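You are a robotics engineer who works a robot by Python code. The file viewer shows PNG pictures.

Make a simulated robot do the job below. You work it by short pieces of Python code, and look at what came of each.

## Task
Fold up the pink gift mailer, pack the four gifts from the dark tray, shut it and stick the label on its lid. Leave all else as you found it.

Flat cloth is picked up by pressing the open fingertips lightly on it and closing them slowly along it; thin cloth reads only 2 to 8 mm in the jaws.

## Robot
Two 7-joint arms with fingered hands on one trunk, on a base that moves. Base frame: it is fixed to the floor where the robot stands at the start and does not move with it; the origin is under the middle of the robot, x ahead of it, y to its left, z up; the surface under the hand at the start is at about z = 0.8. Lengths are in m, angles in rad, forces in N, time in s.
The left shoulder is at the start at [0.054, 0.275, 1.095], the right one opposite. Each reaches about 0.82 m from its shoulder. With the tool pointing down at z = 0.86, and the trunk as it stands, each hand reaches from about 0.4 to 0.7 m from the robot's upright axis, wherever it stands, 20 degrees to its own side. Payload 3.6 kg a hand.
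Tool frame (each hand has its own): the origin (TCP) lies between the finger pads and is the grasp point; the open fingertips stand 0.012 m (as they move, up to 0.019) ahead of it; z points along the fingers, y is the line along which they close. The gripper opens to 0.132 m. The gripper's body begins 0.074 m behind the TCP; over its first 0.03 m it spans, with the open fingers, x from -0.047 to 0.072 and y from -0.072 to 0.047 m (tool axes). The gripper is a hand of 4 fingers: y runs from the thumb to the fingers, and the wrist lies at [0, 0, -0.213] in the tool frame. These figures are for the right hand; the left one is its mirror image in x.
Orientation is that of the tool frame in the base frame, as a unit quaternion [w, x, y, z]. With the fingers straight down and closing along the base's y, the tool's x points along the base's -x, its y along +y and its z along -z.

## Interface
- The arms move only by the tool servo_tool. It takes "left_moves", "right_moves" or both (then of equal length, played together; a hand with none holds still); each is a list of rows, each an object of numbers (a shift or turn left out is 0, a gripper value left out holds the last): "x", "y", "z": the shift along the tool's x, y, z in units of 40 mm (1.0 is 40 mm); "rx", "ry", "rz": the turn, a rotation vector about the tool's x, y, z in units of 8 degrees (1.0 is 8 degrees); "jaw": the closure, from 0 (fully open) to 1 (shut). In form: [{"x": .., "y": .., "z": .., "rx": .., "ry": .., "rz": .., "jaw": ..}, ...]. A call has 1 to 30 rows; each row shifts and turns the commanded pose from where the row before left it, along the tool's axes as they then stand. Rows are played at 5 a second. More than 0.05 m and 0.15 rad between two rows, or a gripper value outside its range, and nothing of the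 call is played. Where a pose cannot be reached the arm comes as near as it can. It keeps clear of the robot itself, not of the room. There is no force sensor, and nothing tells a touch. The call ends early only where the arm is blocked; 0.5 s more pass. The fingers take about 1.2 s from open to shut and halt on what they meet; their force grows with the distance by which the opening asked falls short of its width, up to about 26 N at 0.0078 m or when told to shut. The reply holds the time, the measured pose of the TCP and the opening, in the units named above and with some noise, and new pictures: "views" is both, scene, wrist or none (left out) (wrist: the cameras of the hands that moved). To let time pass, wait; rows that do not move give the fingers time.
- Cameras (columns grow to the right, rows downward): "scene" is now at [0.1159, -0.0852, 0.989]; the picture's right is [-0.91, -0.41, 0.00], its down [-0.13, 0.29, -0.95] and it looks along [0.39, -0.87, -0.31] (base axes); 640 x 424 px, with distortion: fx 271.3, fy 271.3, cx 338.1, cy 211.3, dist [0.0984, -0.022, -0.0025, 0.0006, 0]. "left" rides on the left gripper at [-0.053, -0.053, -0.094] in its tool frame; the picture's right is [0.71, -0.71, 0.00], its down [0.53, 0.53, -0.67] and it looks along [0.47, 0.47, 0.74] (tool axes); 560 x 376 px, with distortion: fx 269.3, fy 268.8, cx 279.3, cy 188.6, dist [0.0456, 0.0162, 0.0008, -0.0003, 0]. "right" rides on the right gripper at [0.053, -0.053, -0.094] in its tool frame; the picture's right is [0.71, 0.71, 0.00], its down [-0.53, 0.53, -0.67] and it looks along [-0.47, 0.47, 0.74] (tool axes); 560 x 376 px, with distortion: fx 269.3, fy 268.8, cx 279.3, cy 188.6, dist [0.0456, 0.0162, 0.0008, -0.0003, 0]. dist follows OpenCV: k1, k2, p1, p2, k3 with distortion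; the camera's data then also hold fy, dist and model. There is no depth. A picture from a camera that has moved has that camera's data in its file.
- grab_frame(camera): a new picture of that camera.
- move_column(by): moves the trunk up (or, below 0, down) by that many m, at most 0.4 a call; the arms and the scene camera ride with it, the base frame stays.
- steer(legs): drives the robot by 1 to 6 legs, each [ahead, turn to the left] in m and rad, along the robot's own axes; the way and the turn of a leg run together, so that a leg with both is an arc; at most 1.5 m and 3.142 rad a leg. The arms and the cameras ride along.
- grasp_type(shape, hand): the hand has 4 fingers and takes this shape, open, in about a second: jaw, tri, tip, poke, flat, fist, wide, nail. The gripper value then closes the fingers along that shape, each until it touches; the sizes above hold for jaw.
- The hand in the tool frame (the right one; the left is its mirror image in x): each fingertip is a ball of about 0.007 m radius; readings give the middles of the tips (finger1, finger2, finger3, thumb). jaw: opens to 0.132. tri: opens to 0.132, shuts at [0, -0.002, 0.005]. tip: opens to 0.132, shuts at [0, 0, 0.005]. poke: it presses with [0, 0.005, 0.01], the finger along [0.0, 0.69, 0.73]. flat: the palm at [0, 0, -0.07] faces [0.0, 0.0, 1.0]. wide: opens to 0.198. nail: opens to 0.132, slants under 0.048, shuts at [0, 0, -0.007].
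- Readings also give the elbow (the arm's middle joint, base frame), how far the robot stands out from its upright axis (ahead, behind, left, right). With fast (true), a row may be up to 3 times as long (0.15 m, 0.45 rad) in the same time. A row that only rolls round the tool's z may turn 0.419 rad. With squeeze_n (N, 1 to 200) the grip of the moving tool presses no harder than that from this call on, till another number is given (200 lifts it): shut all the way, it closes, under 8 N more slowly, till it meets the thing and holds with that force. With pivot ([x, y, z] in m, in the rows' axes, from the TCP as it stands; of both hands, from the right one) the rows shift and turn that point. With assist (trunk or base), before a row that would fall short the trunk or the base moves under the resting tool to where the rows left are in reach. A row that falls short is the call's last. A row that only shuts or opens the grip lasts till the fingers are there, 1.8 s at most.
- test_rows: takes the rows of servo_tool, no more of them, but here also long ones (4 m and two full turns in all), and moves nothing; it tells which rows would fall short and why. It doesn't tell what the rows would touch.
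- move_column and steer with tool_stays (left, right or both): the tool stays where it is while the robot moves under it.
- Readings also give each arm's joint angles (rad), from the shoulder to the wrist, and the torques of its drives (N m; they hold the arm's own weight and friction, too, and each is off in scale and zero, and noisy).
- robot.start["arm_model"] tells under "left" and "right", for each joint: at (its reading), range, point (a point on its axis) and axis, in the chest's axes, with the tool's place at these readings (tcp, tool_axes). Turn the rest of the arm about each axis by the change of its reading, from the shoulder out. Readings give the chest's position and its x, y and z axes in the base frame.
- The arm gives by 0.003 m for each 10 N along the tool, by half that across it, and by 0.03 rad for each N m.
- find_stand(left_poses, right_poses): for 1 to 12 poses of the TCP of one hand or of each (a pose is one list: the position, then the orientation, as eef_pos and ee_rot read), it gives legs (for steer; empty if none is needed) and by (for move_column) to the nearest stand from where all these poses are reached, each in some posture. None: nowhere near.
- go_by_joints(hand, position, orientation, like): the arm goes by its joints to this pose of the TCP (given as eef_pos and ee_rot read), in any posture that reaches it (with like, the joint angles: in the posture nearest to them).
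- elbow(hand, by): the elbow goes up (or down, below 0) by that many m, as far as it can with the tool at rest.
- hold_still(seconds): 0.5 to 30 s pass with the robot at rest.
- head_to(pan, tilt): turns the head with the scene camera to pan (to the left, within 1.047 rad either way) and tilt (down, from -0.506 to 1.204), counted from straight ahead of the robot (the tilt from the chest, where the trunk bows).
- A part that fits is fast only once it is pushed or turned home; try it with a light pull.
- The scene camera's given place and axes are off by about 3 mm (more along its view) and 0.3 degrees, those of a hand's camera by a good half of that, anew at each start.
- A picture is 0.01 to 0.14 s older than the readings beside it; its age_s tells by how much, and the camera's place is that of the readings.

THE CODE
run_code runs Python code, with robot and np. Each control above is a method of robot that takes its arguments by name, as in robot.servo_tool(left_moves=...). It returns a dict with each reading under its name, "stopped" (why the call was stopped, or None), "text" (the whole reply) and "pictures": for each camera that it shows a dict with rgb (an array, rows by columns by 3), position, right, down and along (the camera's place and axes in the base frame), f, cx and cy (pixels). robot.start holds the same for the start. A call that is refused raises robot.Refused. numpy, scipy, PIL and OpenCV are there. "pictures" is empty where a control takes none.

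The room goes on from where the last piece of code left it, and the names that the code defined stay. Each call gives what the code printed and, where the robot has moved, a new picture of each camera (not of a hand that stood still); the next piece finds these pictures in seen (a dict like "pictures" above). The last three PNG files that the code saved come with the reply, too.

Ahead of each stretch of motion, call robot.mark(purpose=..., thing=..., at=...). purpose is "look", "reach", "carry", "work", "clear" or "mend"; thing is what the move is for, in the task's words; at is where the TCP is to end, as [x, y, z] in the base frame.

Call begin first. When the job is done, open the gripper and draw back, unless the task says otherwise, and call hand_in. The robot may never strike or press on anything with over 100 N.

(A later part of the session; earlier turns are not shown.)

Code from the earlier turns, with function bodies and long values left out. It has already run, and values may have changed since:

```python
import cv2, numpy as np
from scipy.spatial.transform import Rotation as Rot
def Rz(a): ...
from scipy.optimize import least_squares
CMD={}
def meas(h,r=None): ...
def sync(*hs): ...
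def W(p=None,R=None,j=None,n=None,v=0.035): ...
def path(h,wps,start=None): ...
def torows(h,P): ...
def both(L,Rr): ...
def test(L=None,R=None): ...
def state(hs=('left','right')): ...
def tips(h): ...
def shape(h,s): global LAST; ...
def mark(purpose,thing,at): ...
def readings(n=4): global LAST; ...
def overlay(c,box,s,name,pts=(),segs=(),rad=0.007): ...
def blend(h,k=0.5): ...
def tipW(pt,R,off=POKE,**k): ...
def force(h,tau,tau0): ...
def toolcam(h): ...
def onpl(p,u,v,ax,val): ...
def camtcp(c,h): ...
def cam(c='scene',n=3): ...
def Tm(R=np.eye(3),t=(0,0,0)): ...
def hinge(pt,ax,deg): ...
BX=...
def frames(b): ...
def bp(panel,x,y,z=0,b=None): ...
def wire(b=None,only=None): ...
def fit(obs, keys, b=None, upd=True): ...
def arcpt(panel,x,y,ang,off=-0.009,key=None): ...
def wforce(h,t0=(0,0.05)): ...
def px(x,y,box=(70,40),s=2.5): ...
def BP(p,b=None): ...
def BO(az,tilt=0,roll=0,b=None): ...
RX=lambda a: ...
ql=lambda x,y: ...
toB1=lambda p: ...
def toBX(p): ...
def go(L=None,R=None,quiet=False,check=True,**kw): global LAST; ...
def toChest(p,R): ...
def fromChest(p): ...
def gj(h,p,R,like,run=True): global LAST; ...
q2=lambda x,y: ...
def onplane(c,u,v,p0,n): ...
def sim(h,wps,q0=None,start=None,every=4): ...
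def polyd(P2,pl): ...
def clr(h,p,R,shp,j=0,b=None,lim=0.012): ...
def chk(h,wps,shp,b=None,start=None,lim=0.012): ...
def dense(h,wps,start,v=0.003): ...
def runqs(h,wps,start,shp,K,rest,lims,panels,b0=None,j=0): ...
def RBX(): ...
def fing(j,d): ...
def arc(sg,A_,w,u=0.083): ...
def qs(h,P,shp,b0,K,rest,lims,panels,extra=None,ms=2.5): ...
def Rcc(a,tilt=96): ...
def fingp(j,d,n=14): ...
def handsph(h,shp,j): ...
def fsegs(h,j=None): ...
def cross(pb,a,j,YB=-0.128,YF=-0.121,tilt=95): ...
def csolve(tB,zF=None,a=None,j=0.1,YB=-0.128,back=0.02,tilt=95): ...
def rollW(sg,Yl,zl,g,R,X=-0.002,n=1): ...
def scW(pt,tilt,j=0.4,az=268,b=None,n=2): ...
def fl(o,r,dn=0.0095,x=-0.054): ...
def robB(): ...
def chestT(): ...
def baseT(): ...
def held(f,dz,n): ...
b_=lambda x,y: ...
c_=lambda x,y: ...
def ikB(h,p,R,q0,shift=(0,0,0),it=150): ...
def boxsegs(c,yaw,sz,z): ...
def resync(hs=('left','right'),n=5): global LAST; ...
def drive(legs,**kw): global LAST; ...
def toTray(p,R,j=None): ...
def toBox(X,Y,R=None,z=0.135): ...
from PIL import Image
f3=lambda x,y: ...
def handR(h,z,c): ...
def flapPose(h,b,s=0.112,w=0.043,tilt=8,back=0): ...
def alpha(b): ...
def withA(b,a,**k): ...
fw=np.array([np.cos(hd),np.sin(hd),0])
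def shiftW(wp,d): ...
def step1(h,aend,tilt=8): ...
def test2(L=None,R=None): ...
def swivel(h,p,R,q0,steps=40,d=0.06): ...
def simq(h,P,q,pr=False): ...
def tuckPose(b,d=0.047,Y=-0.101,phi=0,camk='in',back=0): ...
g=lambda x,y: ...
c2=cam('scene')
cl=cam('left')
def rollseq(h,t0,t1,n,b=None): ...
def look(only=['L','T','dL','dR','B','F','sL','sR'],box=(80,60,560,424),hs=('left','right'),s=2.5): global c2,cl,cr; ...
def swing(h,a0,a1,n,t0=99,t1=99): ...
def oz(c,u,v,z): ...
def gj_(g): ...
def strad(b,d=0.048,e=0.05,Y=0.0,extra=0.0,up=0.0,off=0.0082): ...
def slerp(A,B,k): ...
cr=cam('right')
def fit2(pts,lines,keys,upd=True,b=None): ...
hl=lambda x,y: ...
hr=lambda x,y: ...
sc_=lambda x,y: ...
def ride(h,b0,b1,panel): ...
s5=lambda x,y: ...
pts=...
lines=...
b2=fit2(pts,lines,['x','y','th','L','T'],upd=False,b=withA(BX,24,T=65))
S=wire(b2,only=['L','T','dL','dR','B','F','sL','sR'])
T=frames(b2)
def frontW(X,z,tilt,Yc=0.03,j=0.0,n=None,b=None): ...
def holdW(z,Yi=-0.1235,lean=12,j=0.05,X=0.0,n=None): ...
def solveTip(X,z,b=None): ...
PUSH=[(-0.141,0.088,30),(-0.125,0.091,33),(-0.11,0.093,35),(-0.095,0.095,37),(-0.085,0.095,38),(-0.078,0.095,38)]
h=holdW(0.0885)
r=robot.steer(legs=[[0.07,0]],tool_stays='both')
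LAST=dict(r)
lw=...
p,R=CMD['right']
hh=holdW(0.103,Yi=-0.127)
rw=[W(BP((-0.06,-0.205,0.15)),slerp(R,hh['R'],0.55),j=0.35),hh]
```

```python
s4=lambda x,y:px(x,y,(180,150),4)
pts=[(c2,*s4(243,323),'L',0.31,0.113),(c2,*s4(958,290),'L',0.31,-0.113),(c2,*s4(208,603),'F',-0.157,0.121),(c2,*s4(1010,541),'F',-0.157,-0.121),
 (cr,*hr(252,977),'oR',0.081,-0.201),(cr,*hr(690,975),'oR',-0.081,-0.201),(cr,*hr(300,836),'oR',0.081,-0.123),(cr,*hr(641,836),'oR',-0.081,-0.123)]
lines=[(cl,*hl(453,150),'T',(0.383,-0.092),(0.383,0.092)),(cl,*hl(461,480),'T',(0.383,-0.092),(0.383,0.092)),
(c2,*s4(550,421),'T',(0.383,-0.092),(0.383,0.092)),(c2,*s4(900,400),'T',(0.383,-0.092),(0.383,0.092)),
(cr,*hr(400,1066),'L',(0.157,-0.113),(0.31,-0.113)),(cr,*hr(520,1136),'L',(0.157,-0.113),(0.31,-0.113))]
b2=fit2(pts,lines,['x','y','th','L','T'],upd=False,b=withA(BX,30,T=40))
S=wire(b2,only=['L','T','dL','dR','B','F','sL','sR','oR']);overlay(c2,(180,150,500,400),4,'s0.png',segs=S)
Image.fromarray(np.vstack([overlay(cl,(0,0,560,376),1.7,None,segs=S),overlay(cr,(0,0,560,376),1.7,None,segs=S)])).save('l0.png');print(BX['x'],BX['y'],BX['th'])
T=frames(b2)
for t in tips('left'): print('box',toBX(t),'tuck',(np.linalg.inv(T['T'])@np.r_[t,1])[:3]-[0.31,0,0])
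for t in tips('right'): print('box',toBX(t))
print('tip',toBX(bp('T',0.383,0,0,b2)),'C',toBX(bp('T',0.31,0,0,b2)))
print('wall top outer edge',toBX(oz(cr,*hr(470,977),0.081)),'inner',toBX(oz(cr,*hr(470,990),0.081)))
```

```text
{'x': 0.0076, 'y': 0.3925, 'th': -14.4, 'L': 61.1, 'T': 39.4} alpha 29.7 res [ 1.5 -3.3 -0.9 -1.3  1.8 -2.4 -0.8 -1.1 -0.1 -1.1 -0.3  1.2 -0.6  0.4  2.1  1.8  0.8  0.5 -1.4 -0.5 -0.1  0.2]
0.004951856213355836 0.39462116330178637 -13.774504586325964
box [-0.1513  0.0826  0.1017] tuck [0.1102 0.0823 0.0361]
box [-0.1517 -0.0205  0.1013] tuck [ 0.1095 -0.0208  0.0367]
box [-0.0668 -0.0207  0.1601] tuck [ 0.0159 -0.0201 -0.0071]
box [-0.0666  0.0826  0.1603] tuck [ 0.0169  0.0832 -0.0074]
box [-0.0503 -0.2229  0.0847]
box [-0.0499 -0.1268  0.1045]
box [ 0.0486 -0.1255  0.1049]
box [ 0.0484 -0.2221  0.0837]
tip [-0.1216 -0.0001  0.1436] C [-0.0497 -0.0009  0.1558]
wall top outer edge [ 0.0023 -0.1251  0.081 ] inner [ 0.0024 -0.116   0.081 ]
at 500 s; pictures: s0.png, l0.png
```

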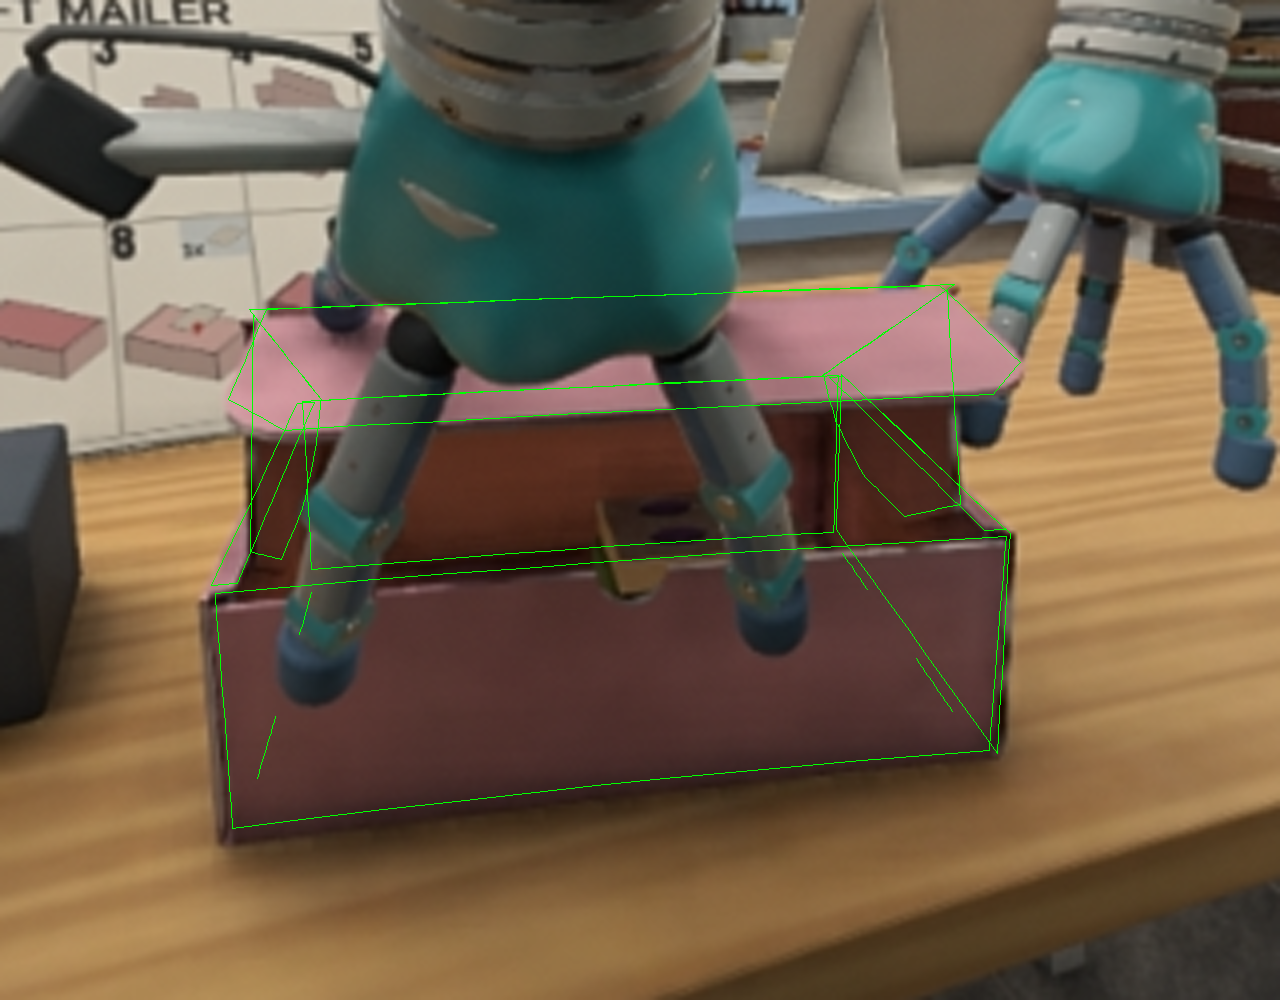

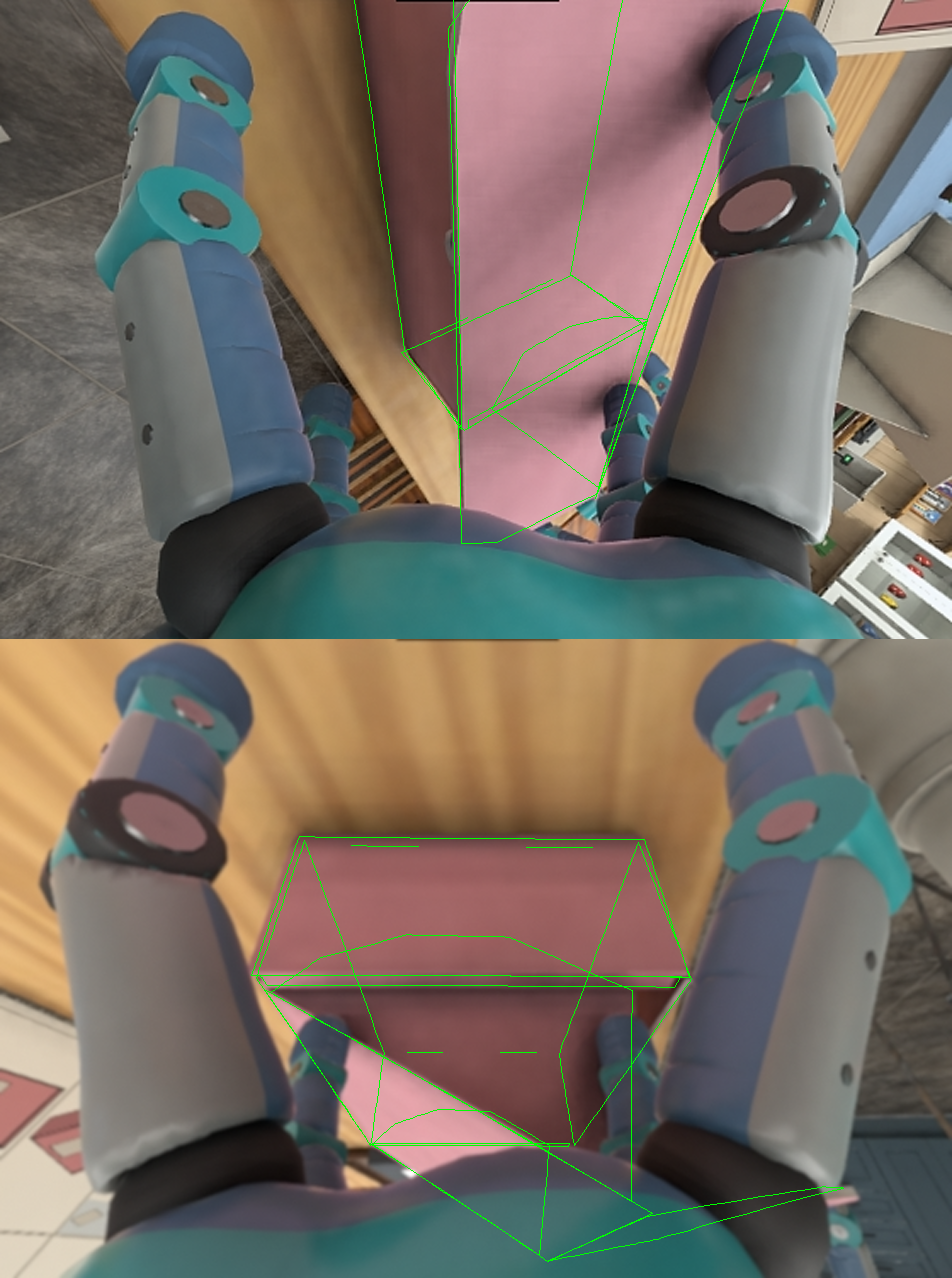

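```python
print(wforce('right'))
p,R=CMD['right'];d=RBX()@[0.002,0.0015,0]
rw=[W(p+d+[0,0,-0.014],R,n=3),W(p+d+[0,0,-0.0215],R,n=4)]
BX.update(b2);BX.update(x=0.0068,y=0.3932,th=-14.2)
lw=[W(n=3),frontW(-0.147,0.125,31,n=3),frontW(-0.140,0.152,25,n=4)]
go(L=lw,R=rw);print(wforce('right'),LAST['right_fingertips'],[toBX(t) for t in tips('right')])
look(box=(180,150,500,400),s=4)
```

```text
[-0.745  -0.8338 -0.2172]
left p [-0.076   0.4456  0.1765] err mm [ 2.2 -0.1 -1.8] rot err deg [ 0.   0.2 -0.1] gap 0.1322 jaw
   q [2.014, 0.429, -1.63, 1.663, -1.618, 1.241, 2.457] tau [12.7, 7.48, 5.03, -2.98, -0.22, 0.06, -0.08] elbow [-0.1368  0.7425  0.4576]
right p [-0.0346  0.2255  0.0815] err mm [-0.   0.7  5.3] rot err deg [ 0.9 -0.1 -0.1] gap 0.1257 jaw
   q [1.375, 0.895, -1.283, 1.299, -1.388, 1.337, 1.431] tau [13.21, 4.52, 3.91, -0.39, 0.04, 0.18, -0.06] elbow [-0.3186  0.0852  0.3164]
[0.6362 0.0559 0.0471] [[0.0697, -0.0008, 0.0046], [0.0005, 0.0699, 0.0048], [-0.0702, 0.0012, 0.0051], [-0.0007, -0.0699, 0.0057]] [array([-0.0475, -0.2206,  0.066 ]), array([-0.0491, -0.1242,  0.0879]), array([ 0.0495, -0.1221,  0.0877]), array([ 0.0512, -0.2189,  0.0649])]
at 503 s; pictures: scene, right, left, s0.png, l0.png
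```

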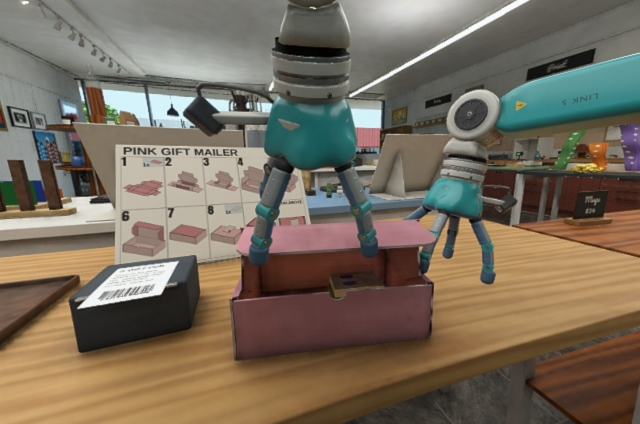

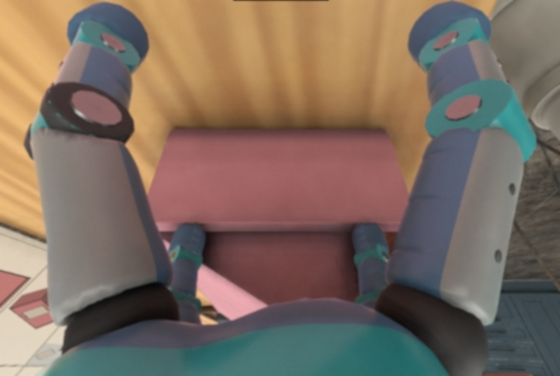

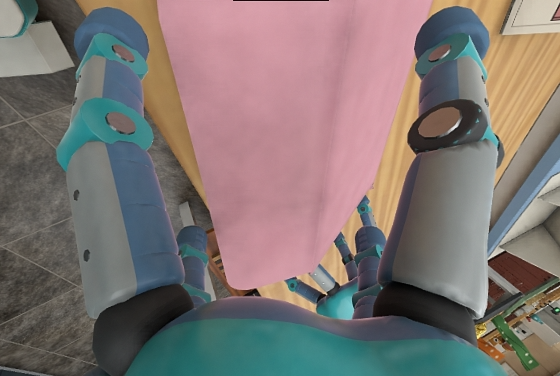

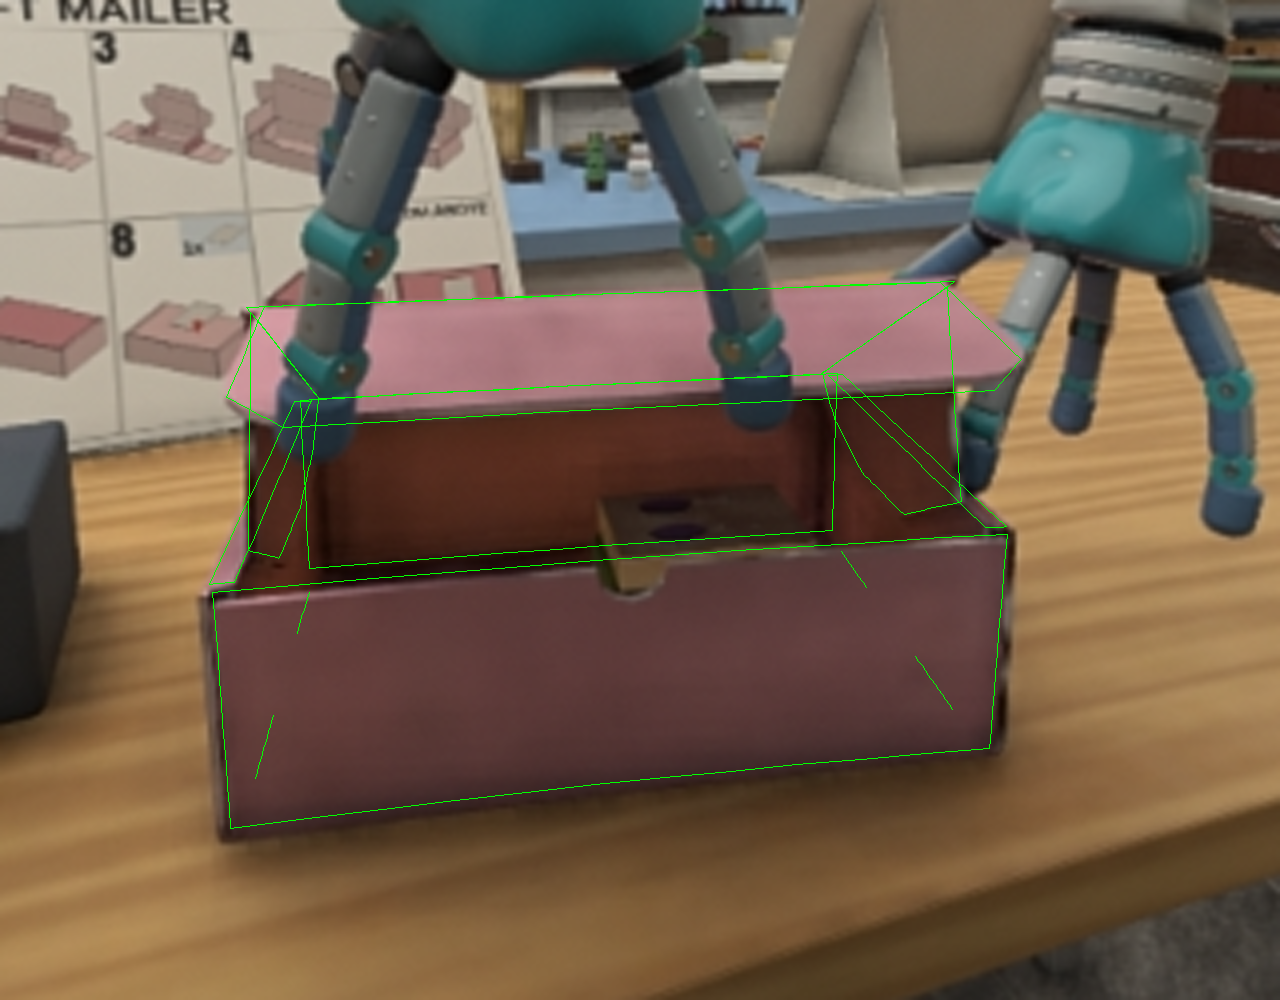

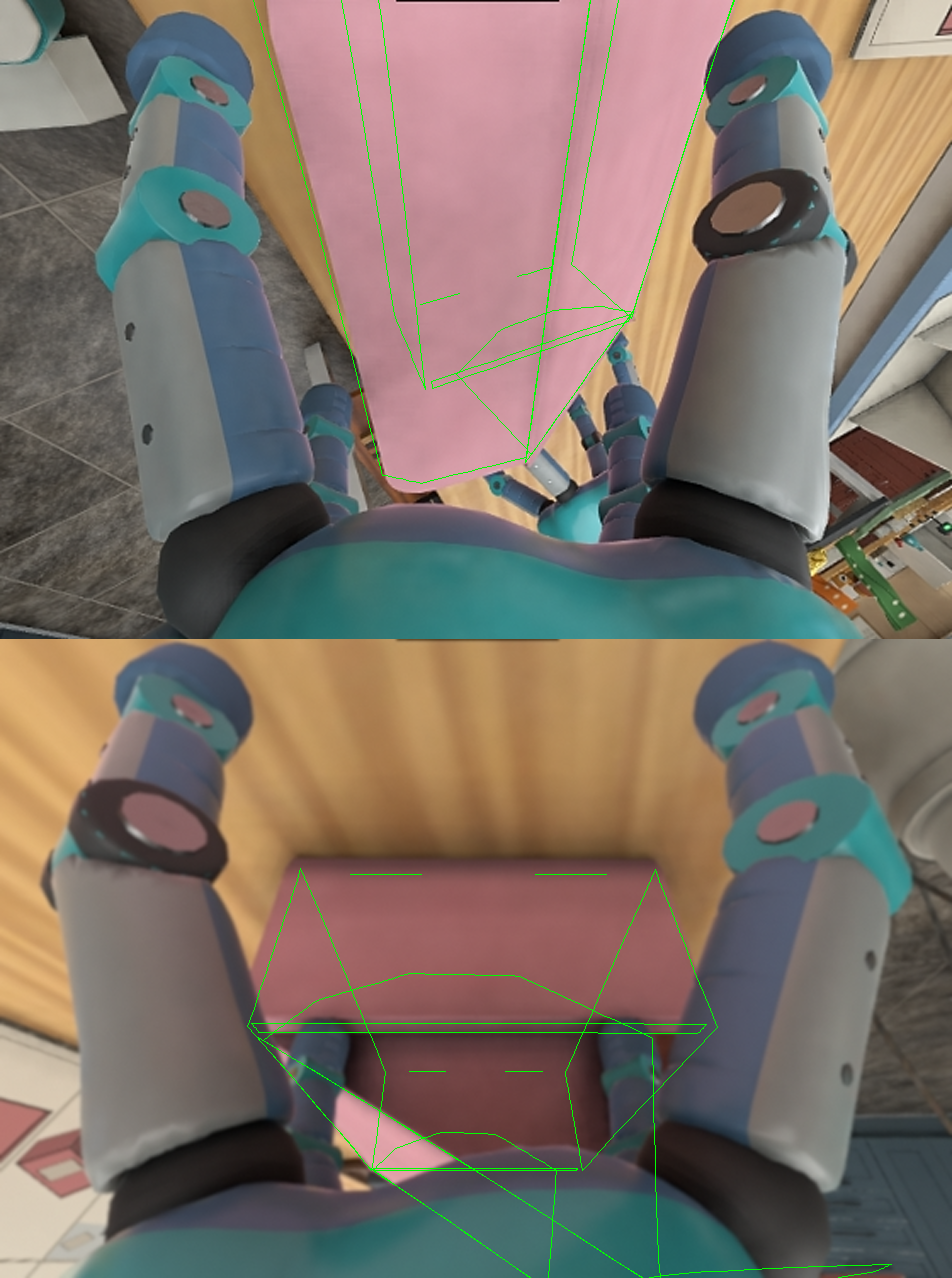

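```python
lines=[(cl,*hl(280,70),'T',(0.383,-0.092),(0.383,0.092)),(cl,*hl(366,400),'T',(0.383,-0.092),(0.383,0.092)),
(c2,*s4(550,408),'T',(0.383,-0.092),(0.383,0.092)),(c2,*s4(900,388),'T',(0.383,-0.092),(0.383,0.092)),
(cr,*hr(350,1094),'L',(0.157,-0.113),(0.31,-0.113)),(cr,*hr(450,1157),'L',(0.157,-0.113),(0.31,-0.113)),(c2,*s4(550,299),'L',(0.31,-0.113),(0.31,0.113))]
b2=fit2([],lines,['L','T'],upd=True);print('tip',toBX(bp('T',0.383,0)),[toBX(t) for t in tips('left')[:2]])
def edgeW(a,t,phi,tilt,gap=0,n=None):
    q=toBX(bp('T',0.383,0,0,withA(BX,a,T=t)));f=np.radians(phi)
    return frontW(q[0]-(0.0072+gap)*np.cos(f),q[2]+(0.0072+gap)*np.sin(f),tilt,n=n)
a0,t0=alpha(BX),BX['T']
blend('left',0.7)
ST=[(a0,t0,10,25,0.004,2),(a0,t0,10,25,0,2),(31,47,8,27,0,2),(31.5,55,6,29,0,2),(32,63,4,32,0,2),(32.7,71,2,34,0,2),(33.3,78,0,36,0,2)]
lw=[edgeW(*s) for s in ST]
for s,w in zip(ST,lw): print(np.round(s[:2]),clr('left',w['p'],w['R'],'jaw',0,withA(BX,s[0],T=s[1]),0.02))
p,R=CMD['right'];print(test2(L=lw))
```

```text
{'L': 60.5, 'T': 40.2} alpha 30.3 res [ 0.8  0.1 -0.2  0.5 -0.3 -0.6 -1.9]
tip [-0.1239  0.      0.1447] [array([-0.1378,  0.0824,  0.1505]), array([-0.1381, -0.0207,  0.1499])]
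[30. 40.] {'T': ('f1tip', 3)}
[30. 40.] {'T': ('f1tip', -1)}
[31 47] {'T': ('f1tip', -1)}
[32. 55.] {'L': ('f3tip', 18), 'T': ('f1tip', -1)}
[32 63] {'L': ('f3tip', 16), 'T': ('f2tip', -1)}
[33. 71.] {'L': ('f3tip', 13), 'T': ('f2tip', -1)}
[33. 78.] {'L': ('f3tip', 13), 'T': ('f1tip', -1)}
every row is in reach
at 503 s; pictures: scene
```

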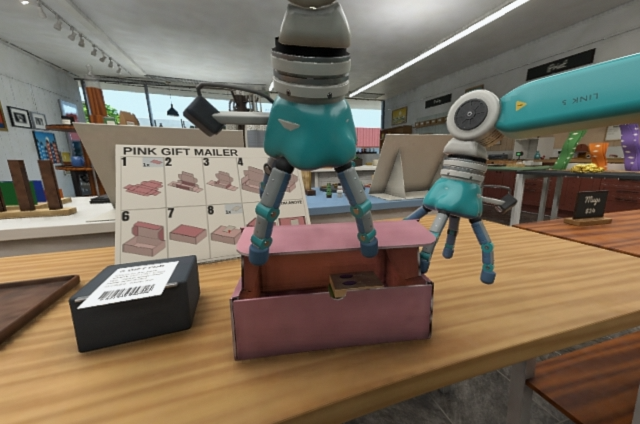

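```python
ST=[(a0,t0,8,25,0.003,2),(a0,t0,8,25,0,1),(32,47,8,26,0,2),(32.5,55,6,29,0,2),(33,63,4,32,0,2),(33.3,71,2,34,0,2),(33.6,78,0,36,0,2)]
lw=[edgeW(*s) for s in ST]
p,R=CMD['right']
go(L=lw,R=[W(p+[0,0,-0.0025],R,n=2)])
BX.update(withA(BX,33.6,T=78));look(box=(180,150,500,400),s=4);print(LAST['left_fingertips'],[toBX(t) for t in tips('right')])
```

```text
left p [-0.051   0.4397  0.1488] err mm [0.6 0.8 0.8] rot err deg [-0.1  0.2 -0.2] gap 0.1322 jaw
   q [1.995, 0.377, -1.733, 1.698, -1.887, 1.194, 2.642] tau [13.44, 6.92, 4.59, -3.31, -0.29, 0.16, -0.09] elbow [-0.1358  0.7276  0.4437]
right p [-0.0346  0.2251  0.0814] err mm [0.  0.3 7.7] rot err deg [ 1.2 -0.5 -0.3] gap 0.1258 jaw
   q [1.372, 0.899, -1.281, 1.302, -1.388, 1.33, 1.429] tau [11.66, 4.14, 2.69, -0.53, -0.25, 0.5, -0.07] elbow [-0.3207  0.0846  0.3148]
[[-0.0731, -0.0003, 0.0048], [0.0004, 0.074, 0.0054], [0.0726, -0.0001, 0.0058], [-0.0004, -0.0732, 0.0053]] [array([-0.0475, -0.2207,  0.0652]), array([-0.0488, -0.1244,  0.0878]), array([ 0.0498, -0.1228,  0.0883]), array([ 0.0512, -0.2194,  0.0648])]
at 506 s; pictures: scene, left, s0.png, l0.png
```

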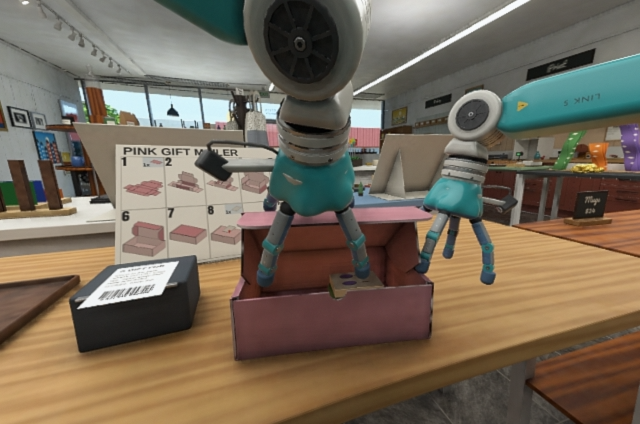

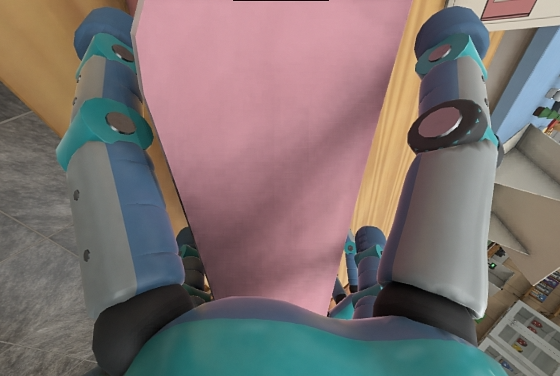

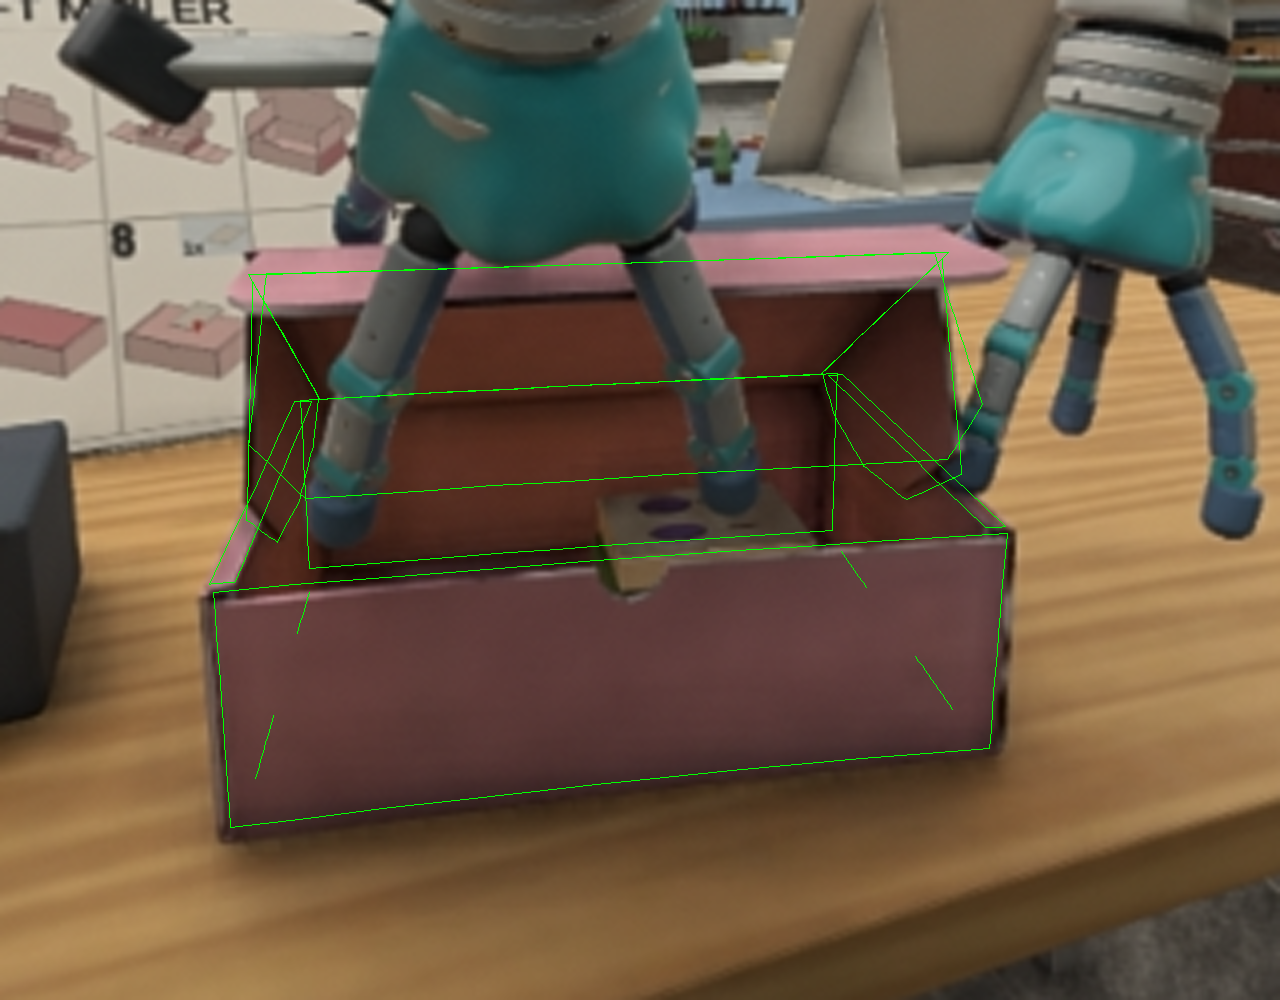

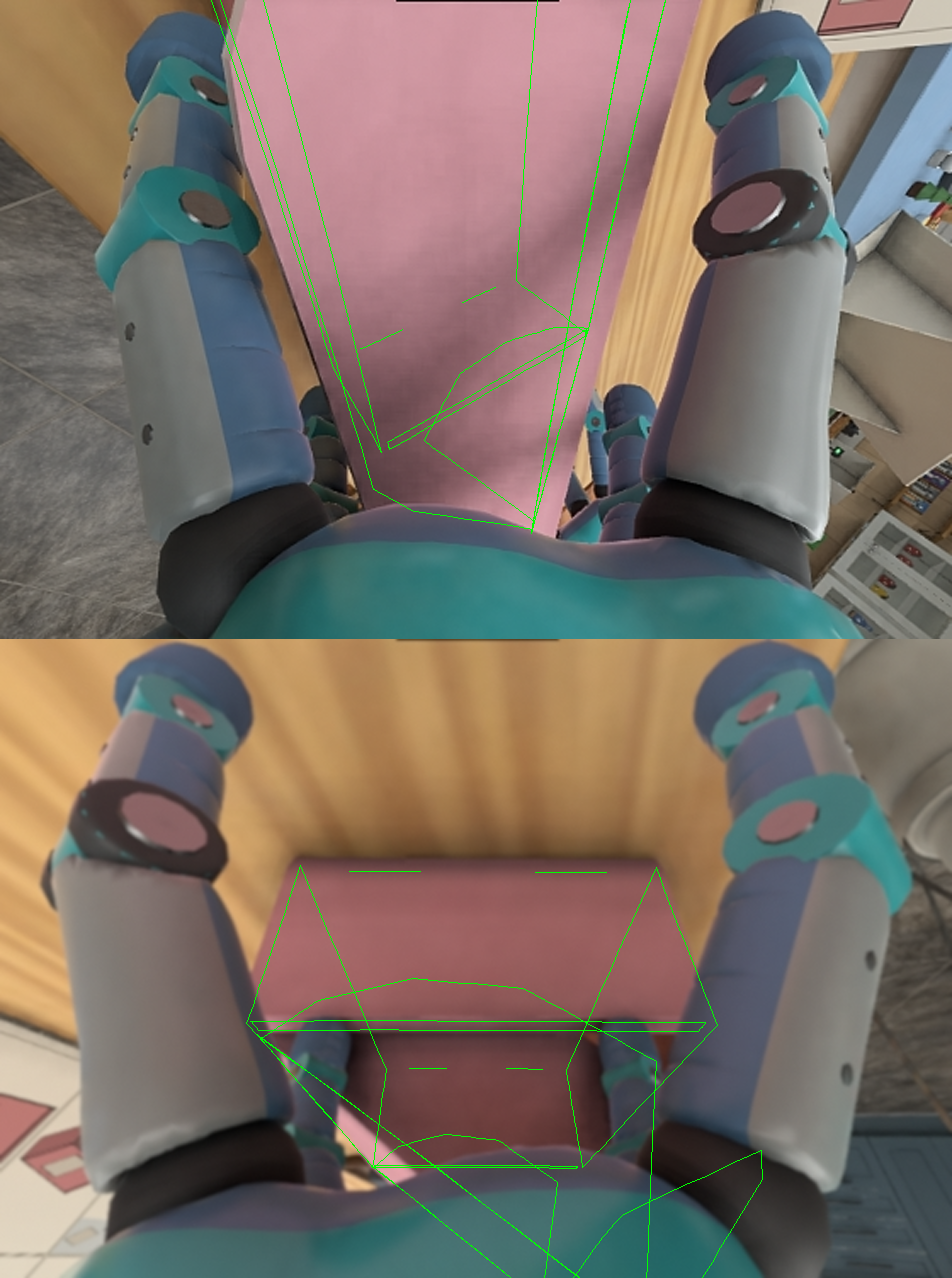

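```python
pts=[(c2,*s4(243,251),'L',0.31,0.113)]
lines=[(cl,*hl(262,230),'T',(0.383,-0.092),(0.383,0.092)),(cl,*hl(340,440),'T',(0.383,-0.092),(0.383,0.092)),
(c2,*s4(550,298),'T',(0.383,-0.092),(0.383,0.092)),(c2,*s4(900,283),'T',(0.383,-0.092),(0.383,0.092)),
(cl,*hl(690,30),'L',(0.31,-0.113),(0.31,0.113)),(cl,*hl(575,470),'L',(0.31,-0.113),(0.31,0.113)),
(cr,*hr(345,1110),'L',(0.157,-0.113),(0.31,-0.113)),(cr,*hr(410,1162),'L',(0.157,-0.113),(0.31,-0.113)),(c2,*s4(800,232),'L',(0.31,-0.113),(0.31,0.113))]
b2=fit2(pts,lines,['L','T'],upd=True,b=withA(BX,38,T=38));print('tip',toBX(bp('T',0.383,0)),'C',toBX(bp('T',0.31,0)))
print(clr('left',*meas('left'),'jaw',0,BX,0.02))
S=wire(only=['L','T','dL','dR','F'])+fsegs('left');overlay(c2,(180,150,500,400),4,'s0.png',segs=S,pts=tips('left'))
overlay(cl,(0,0,560,376),2,'l0.png',segs=S,pts=tips('left'));print(fingp(0,(1,0),3))
```

```text
{'L': 53.6, 'T': 38.6} alpha 37.2 res [ 1.8 -1.3 -2.2 -0.   0.1  0.7  2.6  3.1 -0.6 -3.  -0.4]
tip [-0.1147 -0.      0.1709] C [-0.0417 -0.      0.1726]
{'L': ('thtip', 5), 'T': ('f1', 3)}
[[ 0.037   0.     -0.073 ]
 [ 0.0596  0.     -0.0371]
 [ 0.073   0.      0.005 ]]
at 506 s; pictures: s0.png, l0.png
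```

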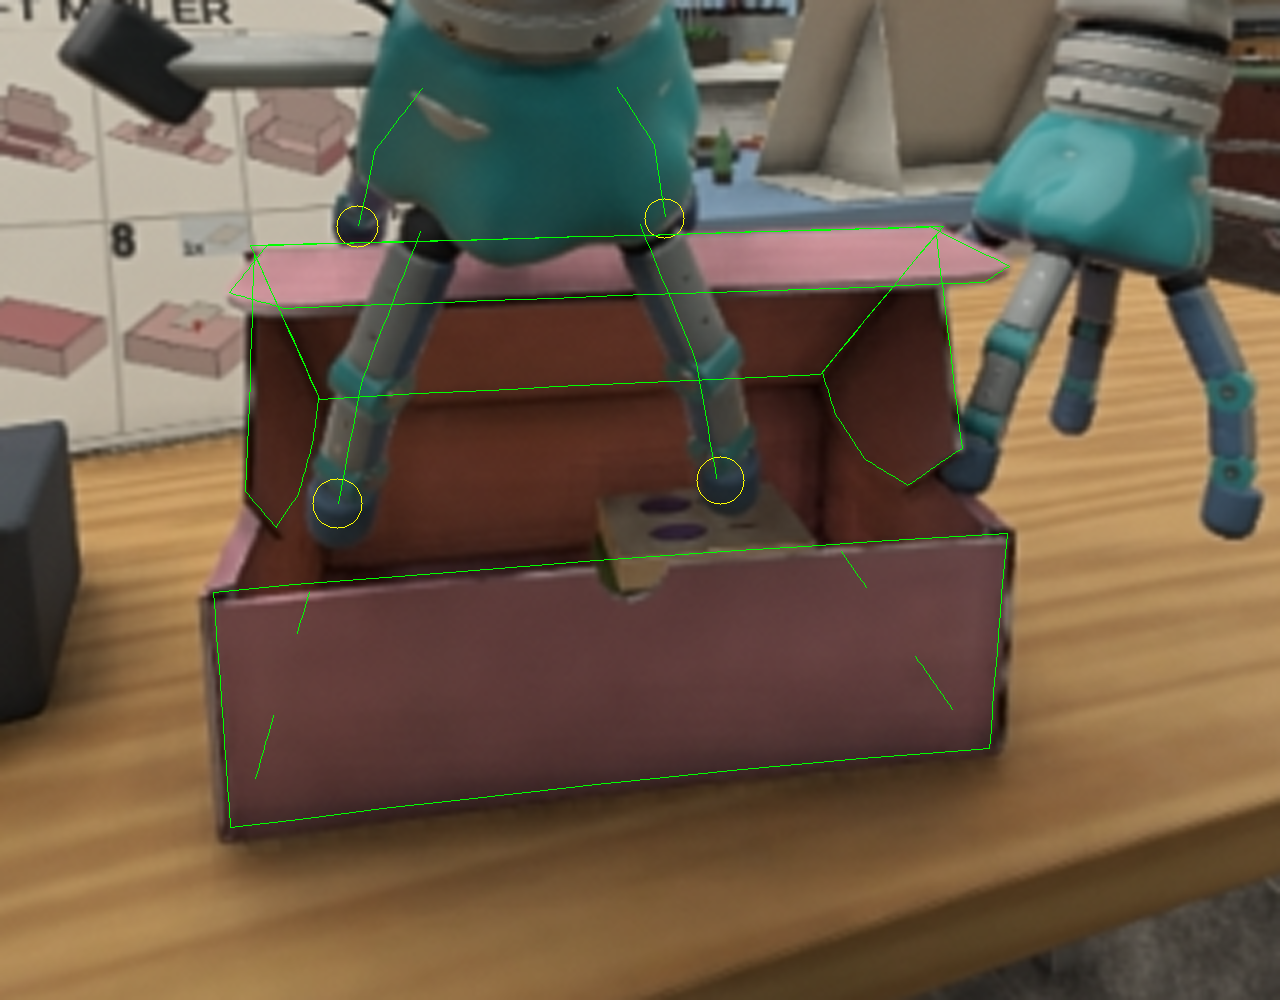

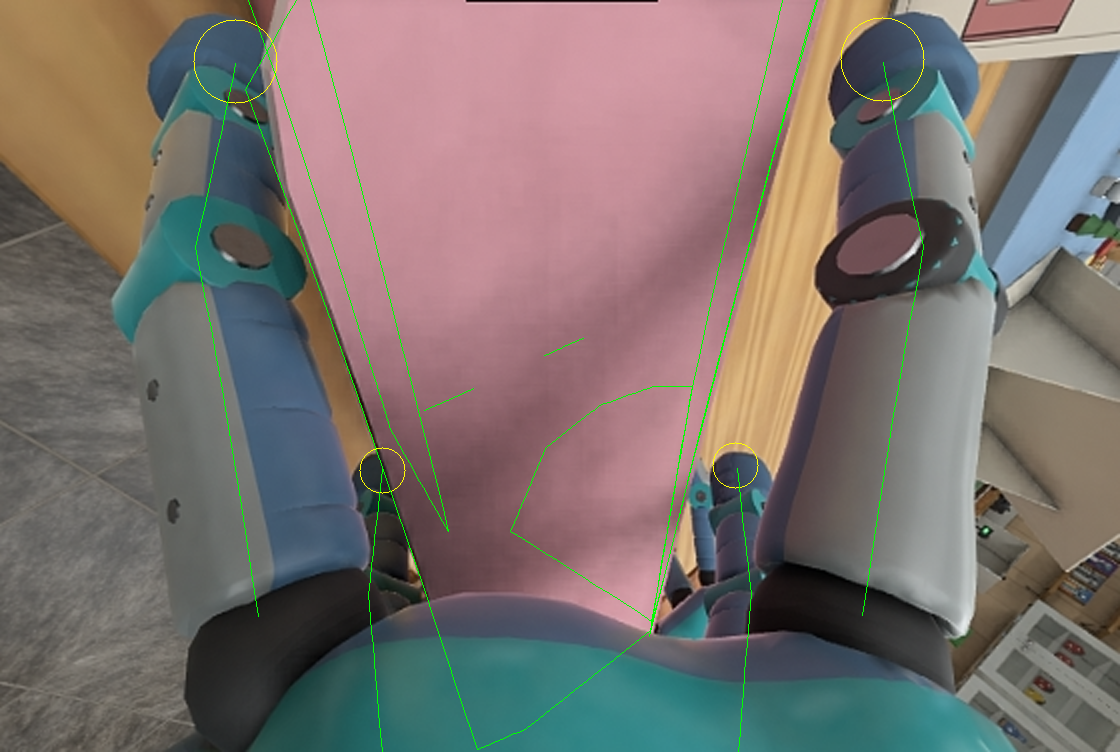

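```python
G0=0.073*0.7071;LEAN=np.radians(12.7)
def pan2(b):
    return [toBX(bp(*a,0,0,b))[[0,2]] for a in (('L',0.157),('T',0.31),('T',0.383))]
def segd(P,A,B):
    t=np.clip((P-A)@(B-A)/((B-A)@(B-A)),0,1);return np.linalg.norm(P-A-t*(B-A))
def rearGap(F,t,b):
    Hh,C,E=pan2(b);Pr=F+2*G0*np.array([np.cos(t),np.sin(t)]);u=(Hh-C)/np.linalg.norm(Hh-C);return (Pr-C)@np.array([-u[1],u[0]])-0.0082
def trap1(a,tau,lam,gap=0.,rg=0.):
    b=withA(BX,a,T=tau);E=pan2(b)[2]
    def F(t): e=t-LEAN;return E-(0.0077+gap)*np.array([np.cos(e),np.sin(e)])-lam*np.array([-np.sin(e),np.cos(e)])
    t=least_squares(lambda v:(rearGap(F(v[0]),v[0],b)-rg)*1000,[0.3]).x[0];return F(t)[0],F(t)[1],np.degrees(t)
def trap2(a,tau,z):
    b=withA(BX,a,T=tau);Hh,C,E=pan2(b)
    def fg(X,t):
        e=t-LEAN;F=np.array([X,z]);Pp=F+0.043*np.array([-np.sin(e),np.cos(e)]);u=(C-E)/np.linalg.norm(C-E)
        if (F-E)@u>0: return (F-E)@np.array([-u[1],u[0]])-0.0082
        return (segd(E,F,Pp)*np.sign((E-F)@np.array([np.cos(e),np.sin(e)])))-0.0077
    o=least_squares(lambda v:np.array([fg(v[0]/1000,v[1]),rearGap(np.array([v[0]/1000,z]),v[1],b)])*1000,[-82,0.4]);return o.x[0]/1000,z,np.degrees(o.x[1])
S1=[(36.5,39,.010),(36.5,46,.010),(36.5,54,.010),(36.5,62,.010),(36.7,70,.010),(37,78,.010),(37.3,86,.010),(37.6,93,.010),(38,100,.010),(38.2,106,.010)]
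for s in S1:
    X,z,t=trap1(*s);w=frontW(X,z,t);print(s,np.round([X,z,t],4),clr('left',w['p'],w['R'],'jaw',0,withA(BX,s[0],T=s[1]),0.012))
S2=[(36,106),(34,106),(32,106),(30,106),(28,105),(26,105),(24,104),(22,103),(20,101)]
for s in S2:
    X,z,t=trap2(*s,0.094);w=frontW(X,z,t);b=withA(BX,s[0],T=s[1]);print(s,np.round([X,z,t],4),'tip',pan2(b)[2].round(4),clr('left',w['p'],w['R'],'jaw',0,b,0.012))
ap=[frontW(-0.114,0.122,34,n=1),frontW(-0.126,0.141,22,n=2),frontW(-0.130,0.158,10,n=2),frontW(*trap1(36.5,39,.010,0.003,0.001),n=2)]
chk('left',ap,'jaw',lim=0.008)
lw=ap+[frontW(*trap1(*s),n=2) for s in S1]+[frontW(*trap2(*s,0.094)) for s in S2]
simq('left',path('left',lw),np.array(LAST['left_joint angles']));print(test2(L=lw))
```

```text
(36.5, 39, 0.01) [-0.125   0.1592  3.6485] {'L': ('f3tip', 0), 'T': ('f1', -1)}
(36.5, 46, 0.01) [-0.1233  0.1495  8.7234] {'L': ('f3tip', 0), 'T': ('f2', -1)}
(36.5, 54, 0.01) [-0.12    0.1389 14.1915] {'L': ('f3tip', 0), 'T': ('f2', -1)}
(36.5, 62, 0.01) [-0.1153  0.1288 19.1388] {'L': ('f3tip', 0), 'T': ('f1', -1)}
(36.7, 70, 0.01) [-0.1094  0.1201 23.1218] {'L': ('f3tip', 0), 'T': ('f1', -1)}
(37, 78, 0.01) [-0.1024  0.1127 25.922 ] {'L': ('f3tip', 0), 'T': ('f2', -1)}
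(37.3, 86, 0.01) [-0.0947  0.1062 27.2936] {'L': ('f3tip', 0), 'T': ('f1', -1)}
(37.6, 93, 0.01) [-0.0876  0.1017 27.0877] {'L': ('thtip', 0), 'T': ('f2', -1)}
(38, 100, 0.01) [-0.08    0.0983 25.4864] {'F': ('f1tip', 10), 'L': ('thtip', 0), 'T': ('f1', -1)}
(38.2, 106, 0.01) [-0.0735  0.0958 23.3294] {'F': ('f2tip', 10), 'L': ('f3tip', 0), 'T': ('f2', -1)}
(36, 106) [-0.0752  0.094  22.624 ] tip [-0.0687  0.1013] {'F': ('f1tip', 7), 'L': ('f3tip', 0), 'T': ('f2', -1)}
(34, 106) [-0.0768  0.094  20.7545] tip [-0.0693  0.0961] {'F': ('f1tip', 7), 'L': ('f3tip', 0), 'T': ('f2tip', -1)}
(32, 106) [-0.0774  0.094  18.6141] tip [-0.0698  0.0909] {'F': ('f1tip', 6), 'L': ('f3tip', 0), 'T': ('f2tip', 0)}
(30, 106) [-0.0764  0.094  16.0591] tip [-0.0701  0.0857] {'F': ('f1tip', 7), 'L': ('f3tip', 0), 'T': ('f2tip', 0)}
(28, 105) [-0.0768  0.094  14.2939] tip [-0.0714  0.0807] {'F': ('f1tip', 7), 'L': ('f3tip', 0), 'T': ('f1tip', 0)}
(26, 105) [-0.0761  0.094  12.3654] tip [-0.0714  0.0754] {'F': ('f1tip', 7), 'L': ('f3tip', 0), 'T': ('f1tip', 0)}
(24, 104) [-0.0765  0.094  10.9222] tip [-0.0724  0.0703] {'F': ('f2tip', 7), 'L': ('f3tip', 0), 'T': ('f1tip', 0)}
(22, 103) [-0.0769  0.094   9.5601] tip [-0.0732  0.0652] {'F': ('f2tip', 7), 'L': ('f3tip', 0), 'T': ('f1tip', 0)}
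(20, 101) [-0.0781  0.094   8.4151] tip [-0.0751  0.0602] {'F': ('f1tip', 6), 'L': ('f3tip', 0), 'T': ('f2tip', 0)}
left 0 [-0.074  0.03   0.155] {'L': ('thtip', 5), 'T': ('f3', 6)}
left 1 [-0.077  0.03   0.16 ] {'L': ('thtip', 5), 'T': ('f3tip', 6)}
left 2 [-0.08   0.03   0.165] {'L': ('f3tip', 4), 'T': ('thtip', 5)}
left 3 [-0.08   0.03   0.168] {'L': ('thtip', 3), 'T': ('f3tip', 5)}
left 4 [-0.08   0.03   0.172] {'L': ('f3tip', 2), 'T': ('thtip', 5)}
left 5 [-0.078  0.03   0.171] {'L': ('f3tip', 0), 'T': ('f2', 4)}
left 6 [-0.077  0.03   0.169] {'L': ('thtip', -1), 'T': ('f1', 3)}
left min [ 1.8   0.25 -1.73  1.07 -1.84  1.13  1.94] max [ 2.    0.41 -1.54  1.69 -1.28  1.4   2.61] end [ 1.8   0.25 -1.62  1.07 -1.39  1.28  1.94] err 0.0002
every row is in reach
at 506 s; pictures: scene
```

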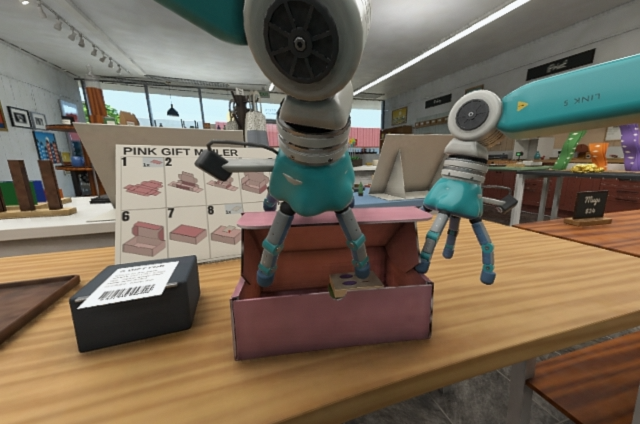

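```python
blend('left',0.5)
go(L=ap+[frontW(*trap1(*s),n=2) for s in S1[:4]])
BX.update(withA(BX,36.5,T=62));look(box=(180,150,500,400),s=4);print(LAST['left_fingertips'])
```

```text
left p [-0.0533  0.4392  0.1521] err mm [-1.3  0.2  1.7] rot err deg [-0.1  0.2 -0.3] gap 0.1309 jaw
   q [1.932, 0.384, -1.641, 1.487, -1.545, 1.216, 2.286] tau [12.91, 7.08, 3.98, -3.31, -0.45, -0.1, -0.03] elbow [-0.1264  0.7353  0.4321]
[[-0.0731, -0.0003, 0.0048], [0.0004, 0.074, 0.0054], [0.0726, -0.0001, 0.0058], [-0.0004, -0.0732, 0.0053]]
at 509 s; pictures: scene, left, s0.png, l0.png
```

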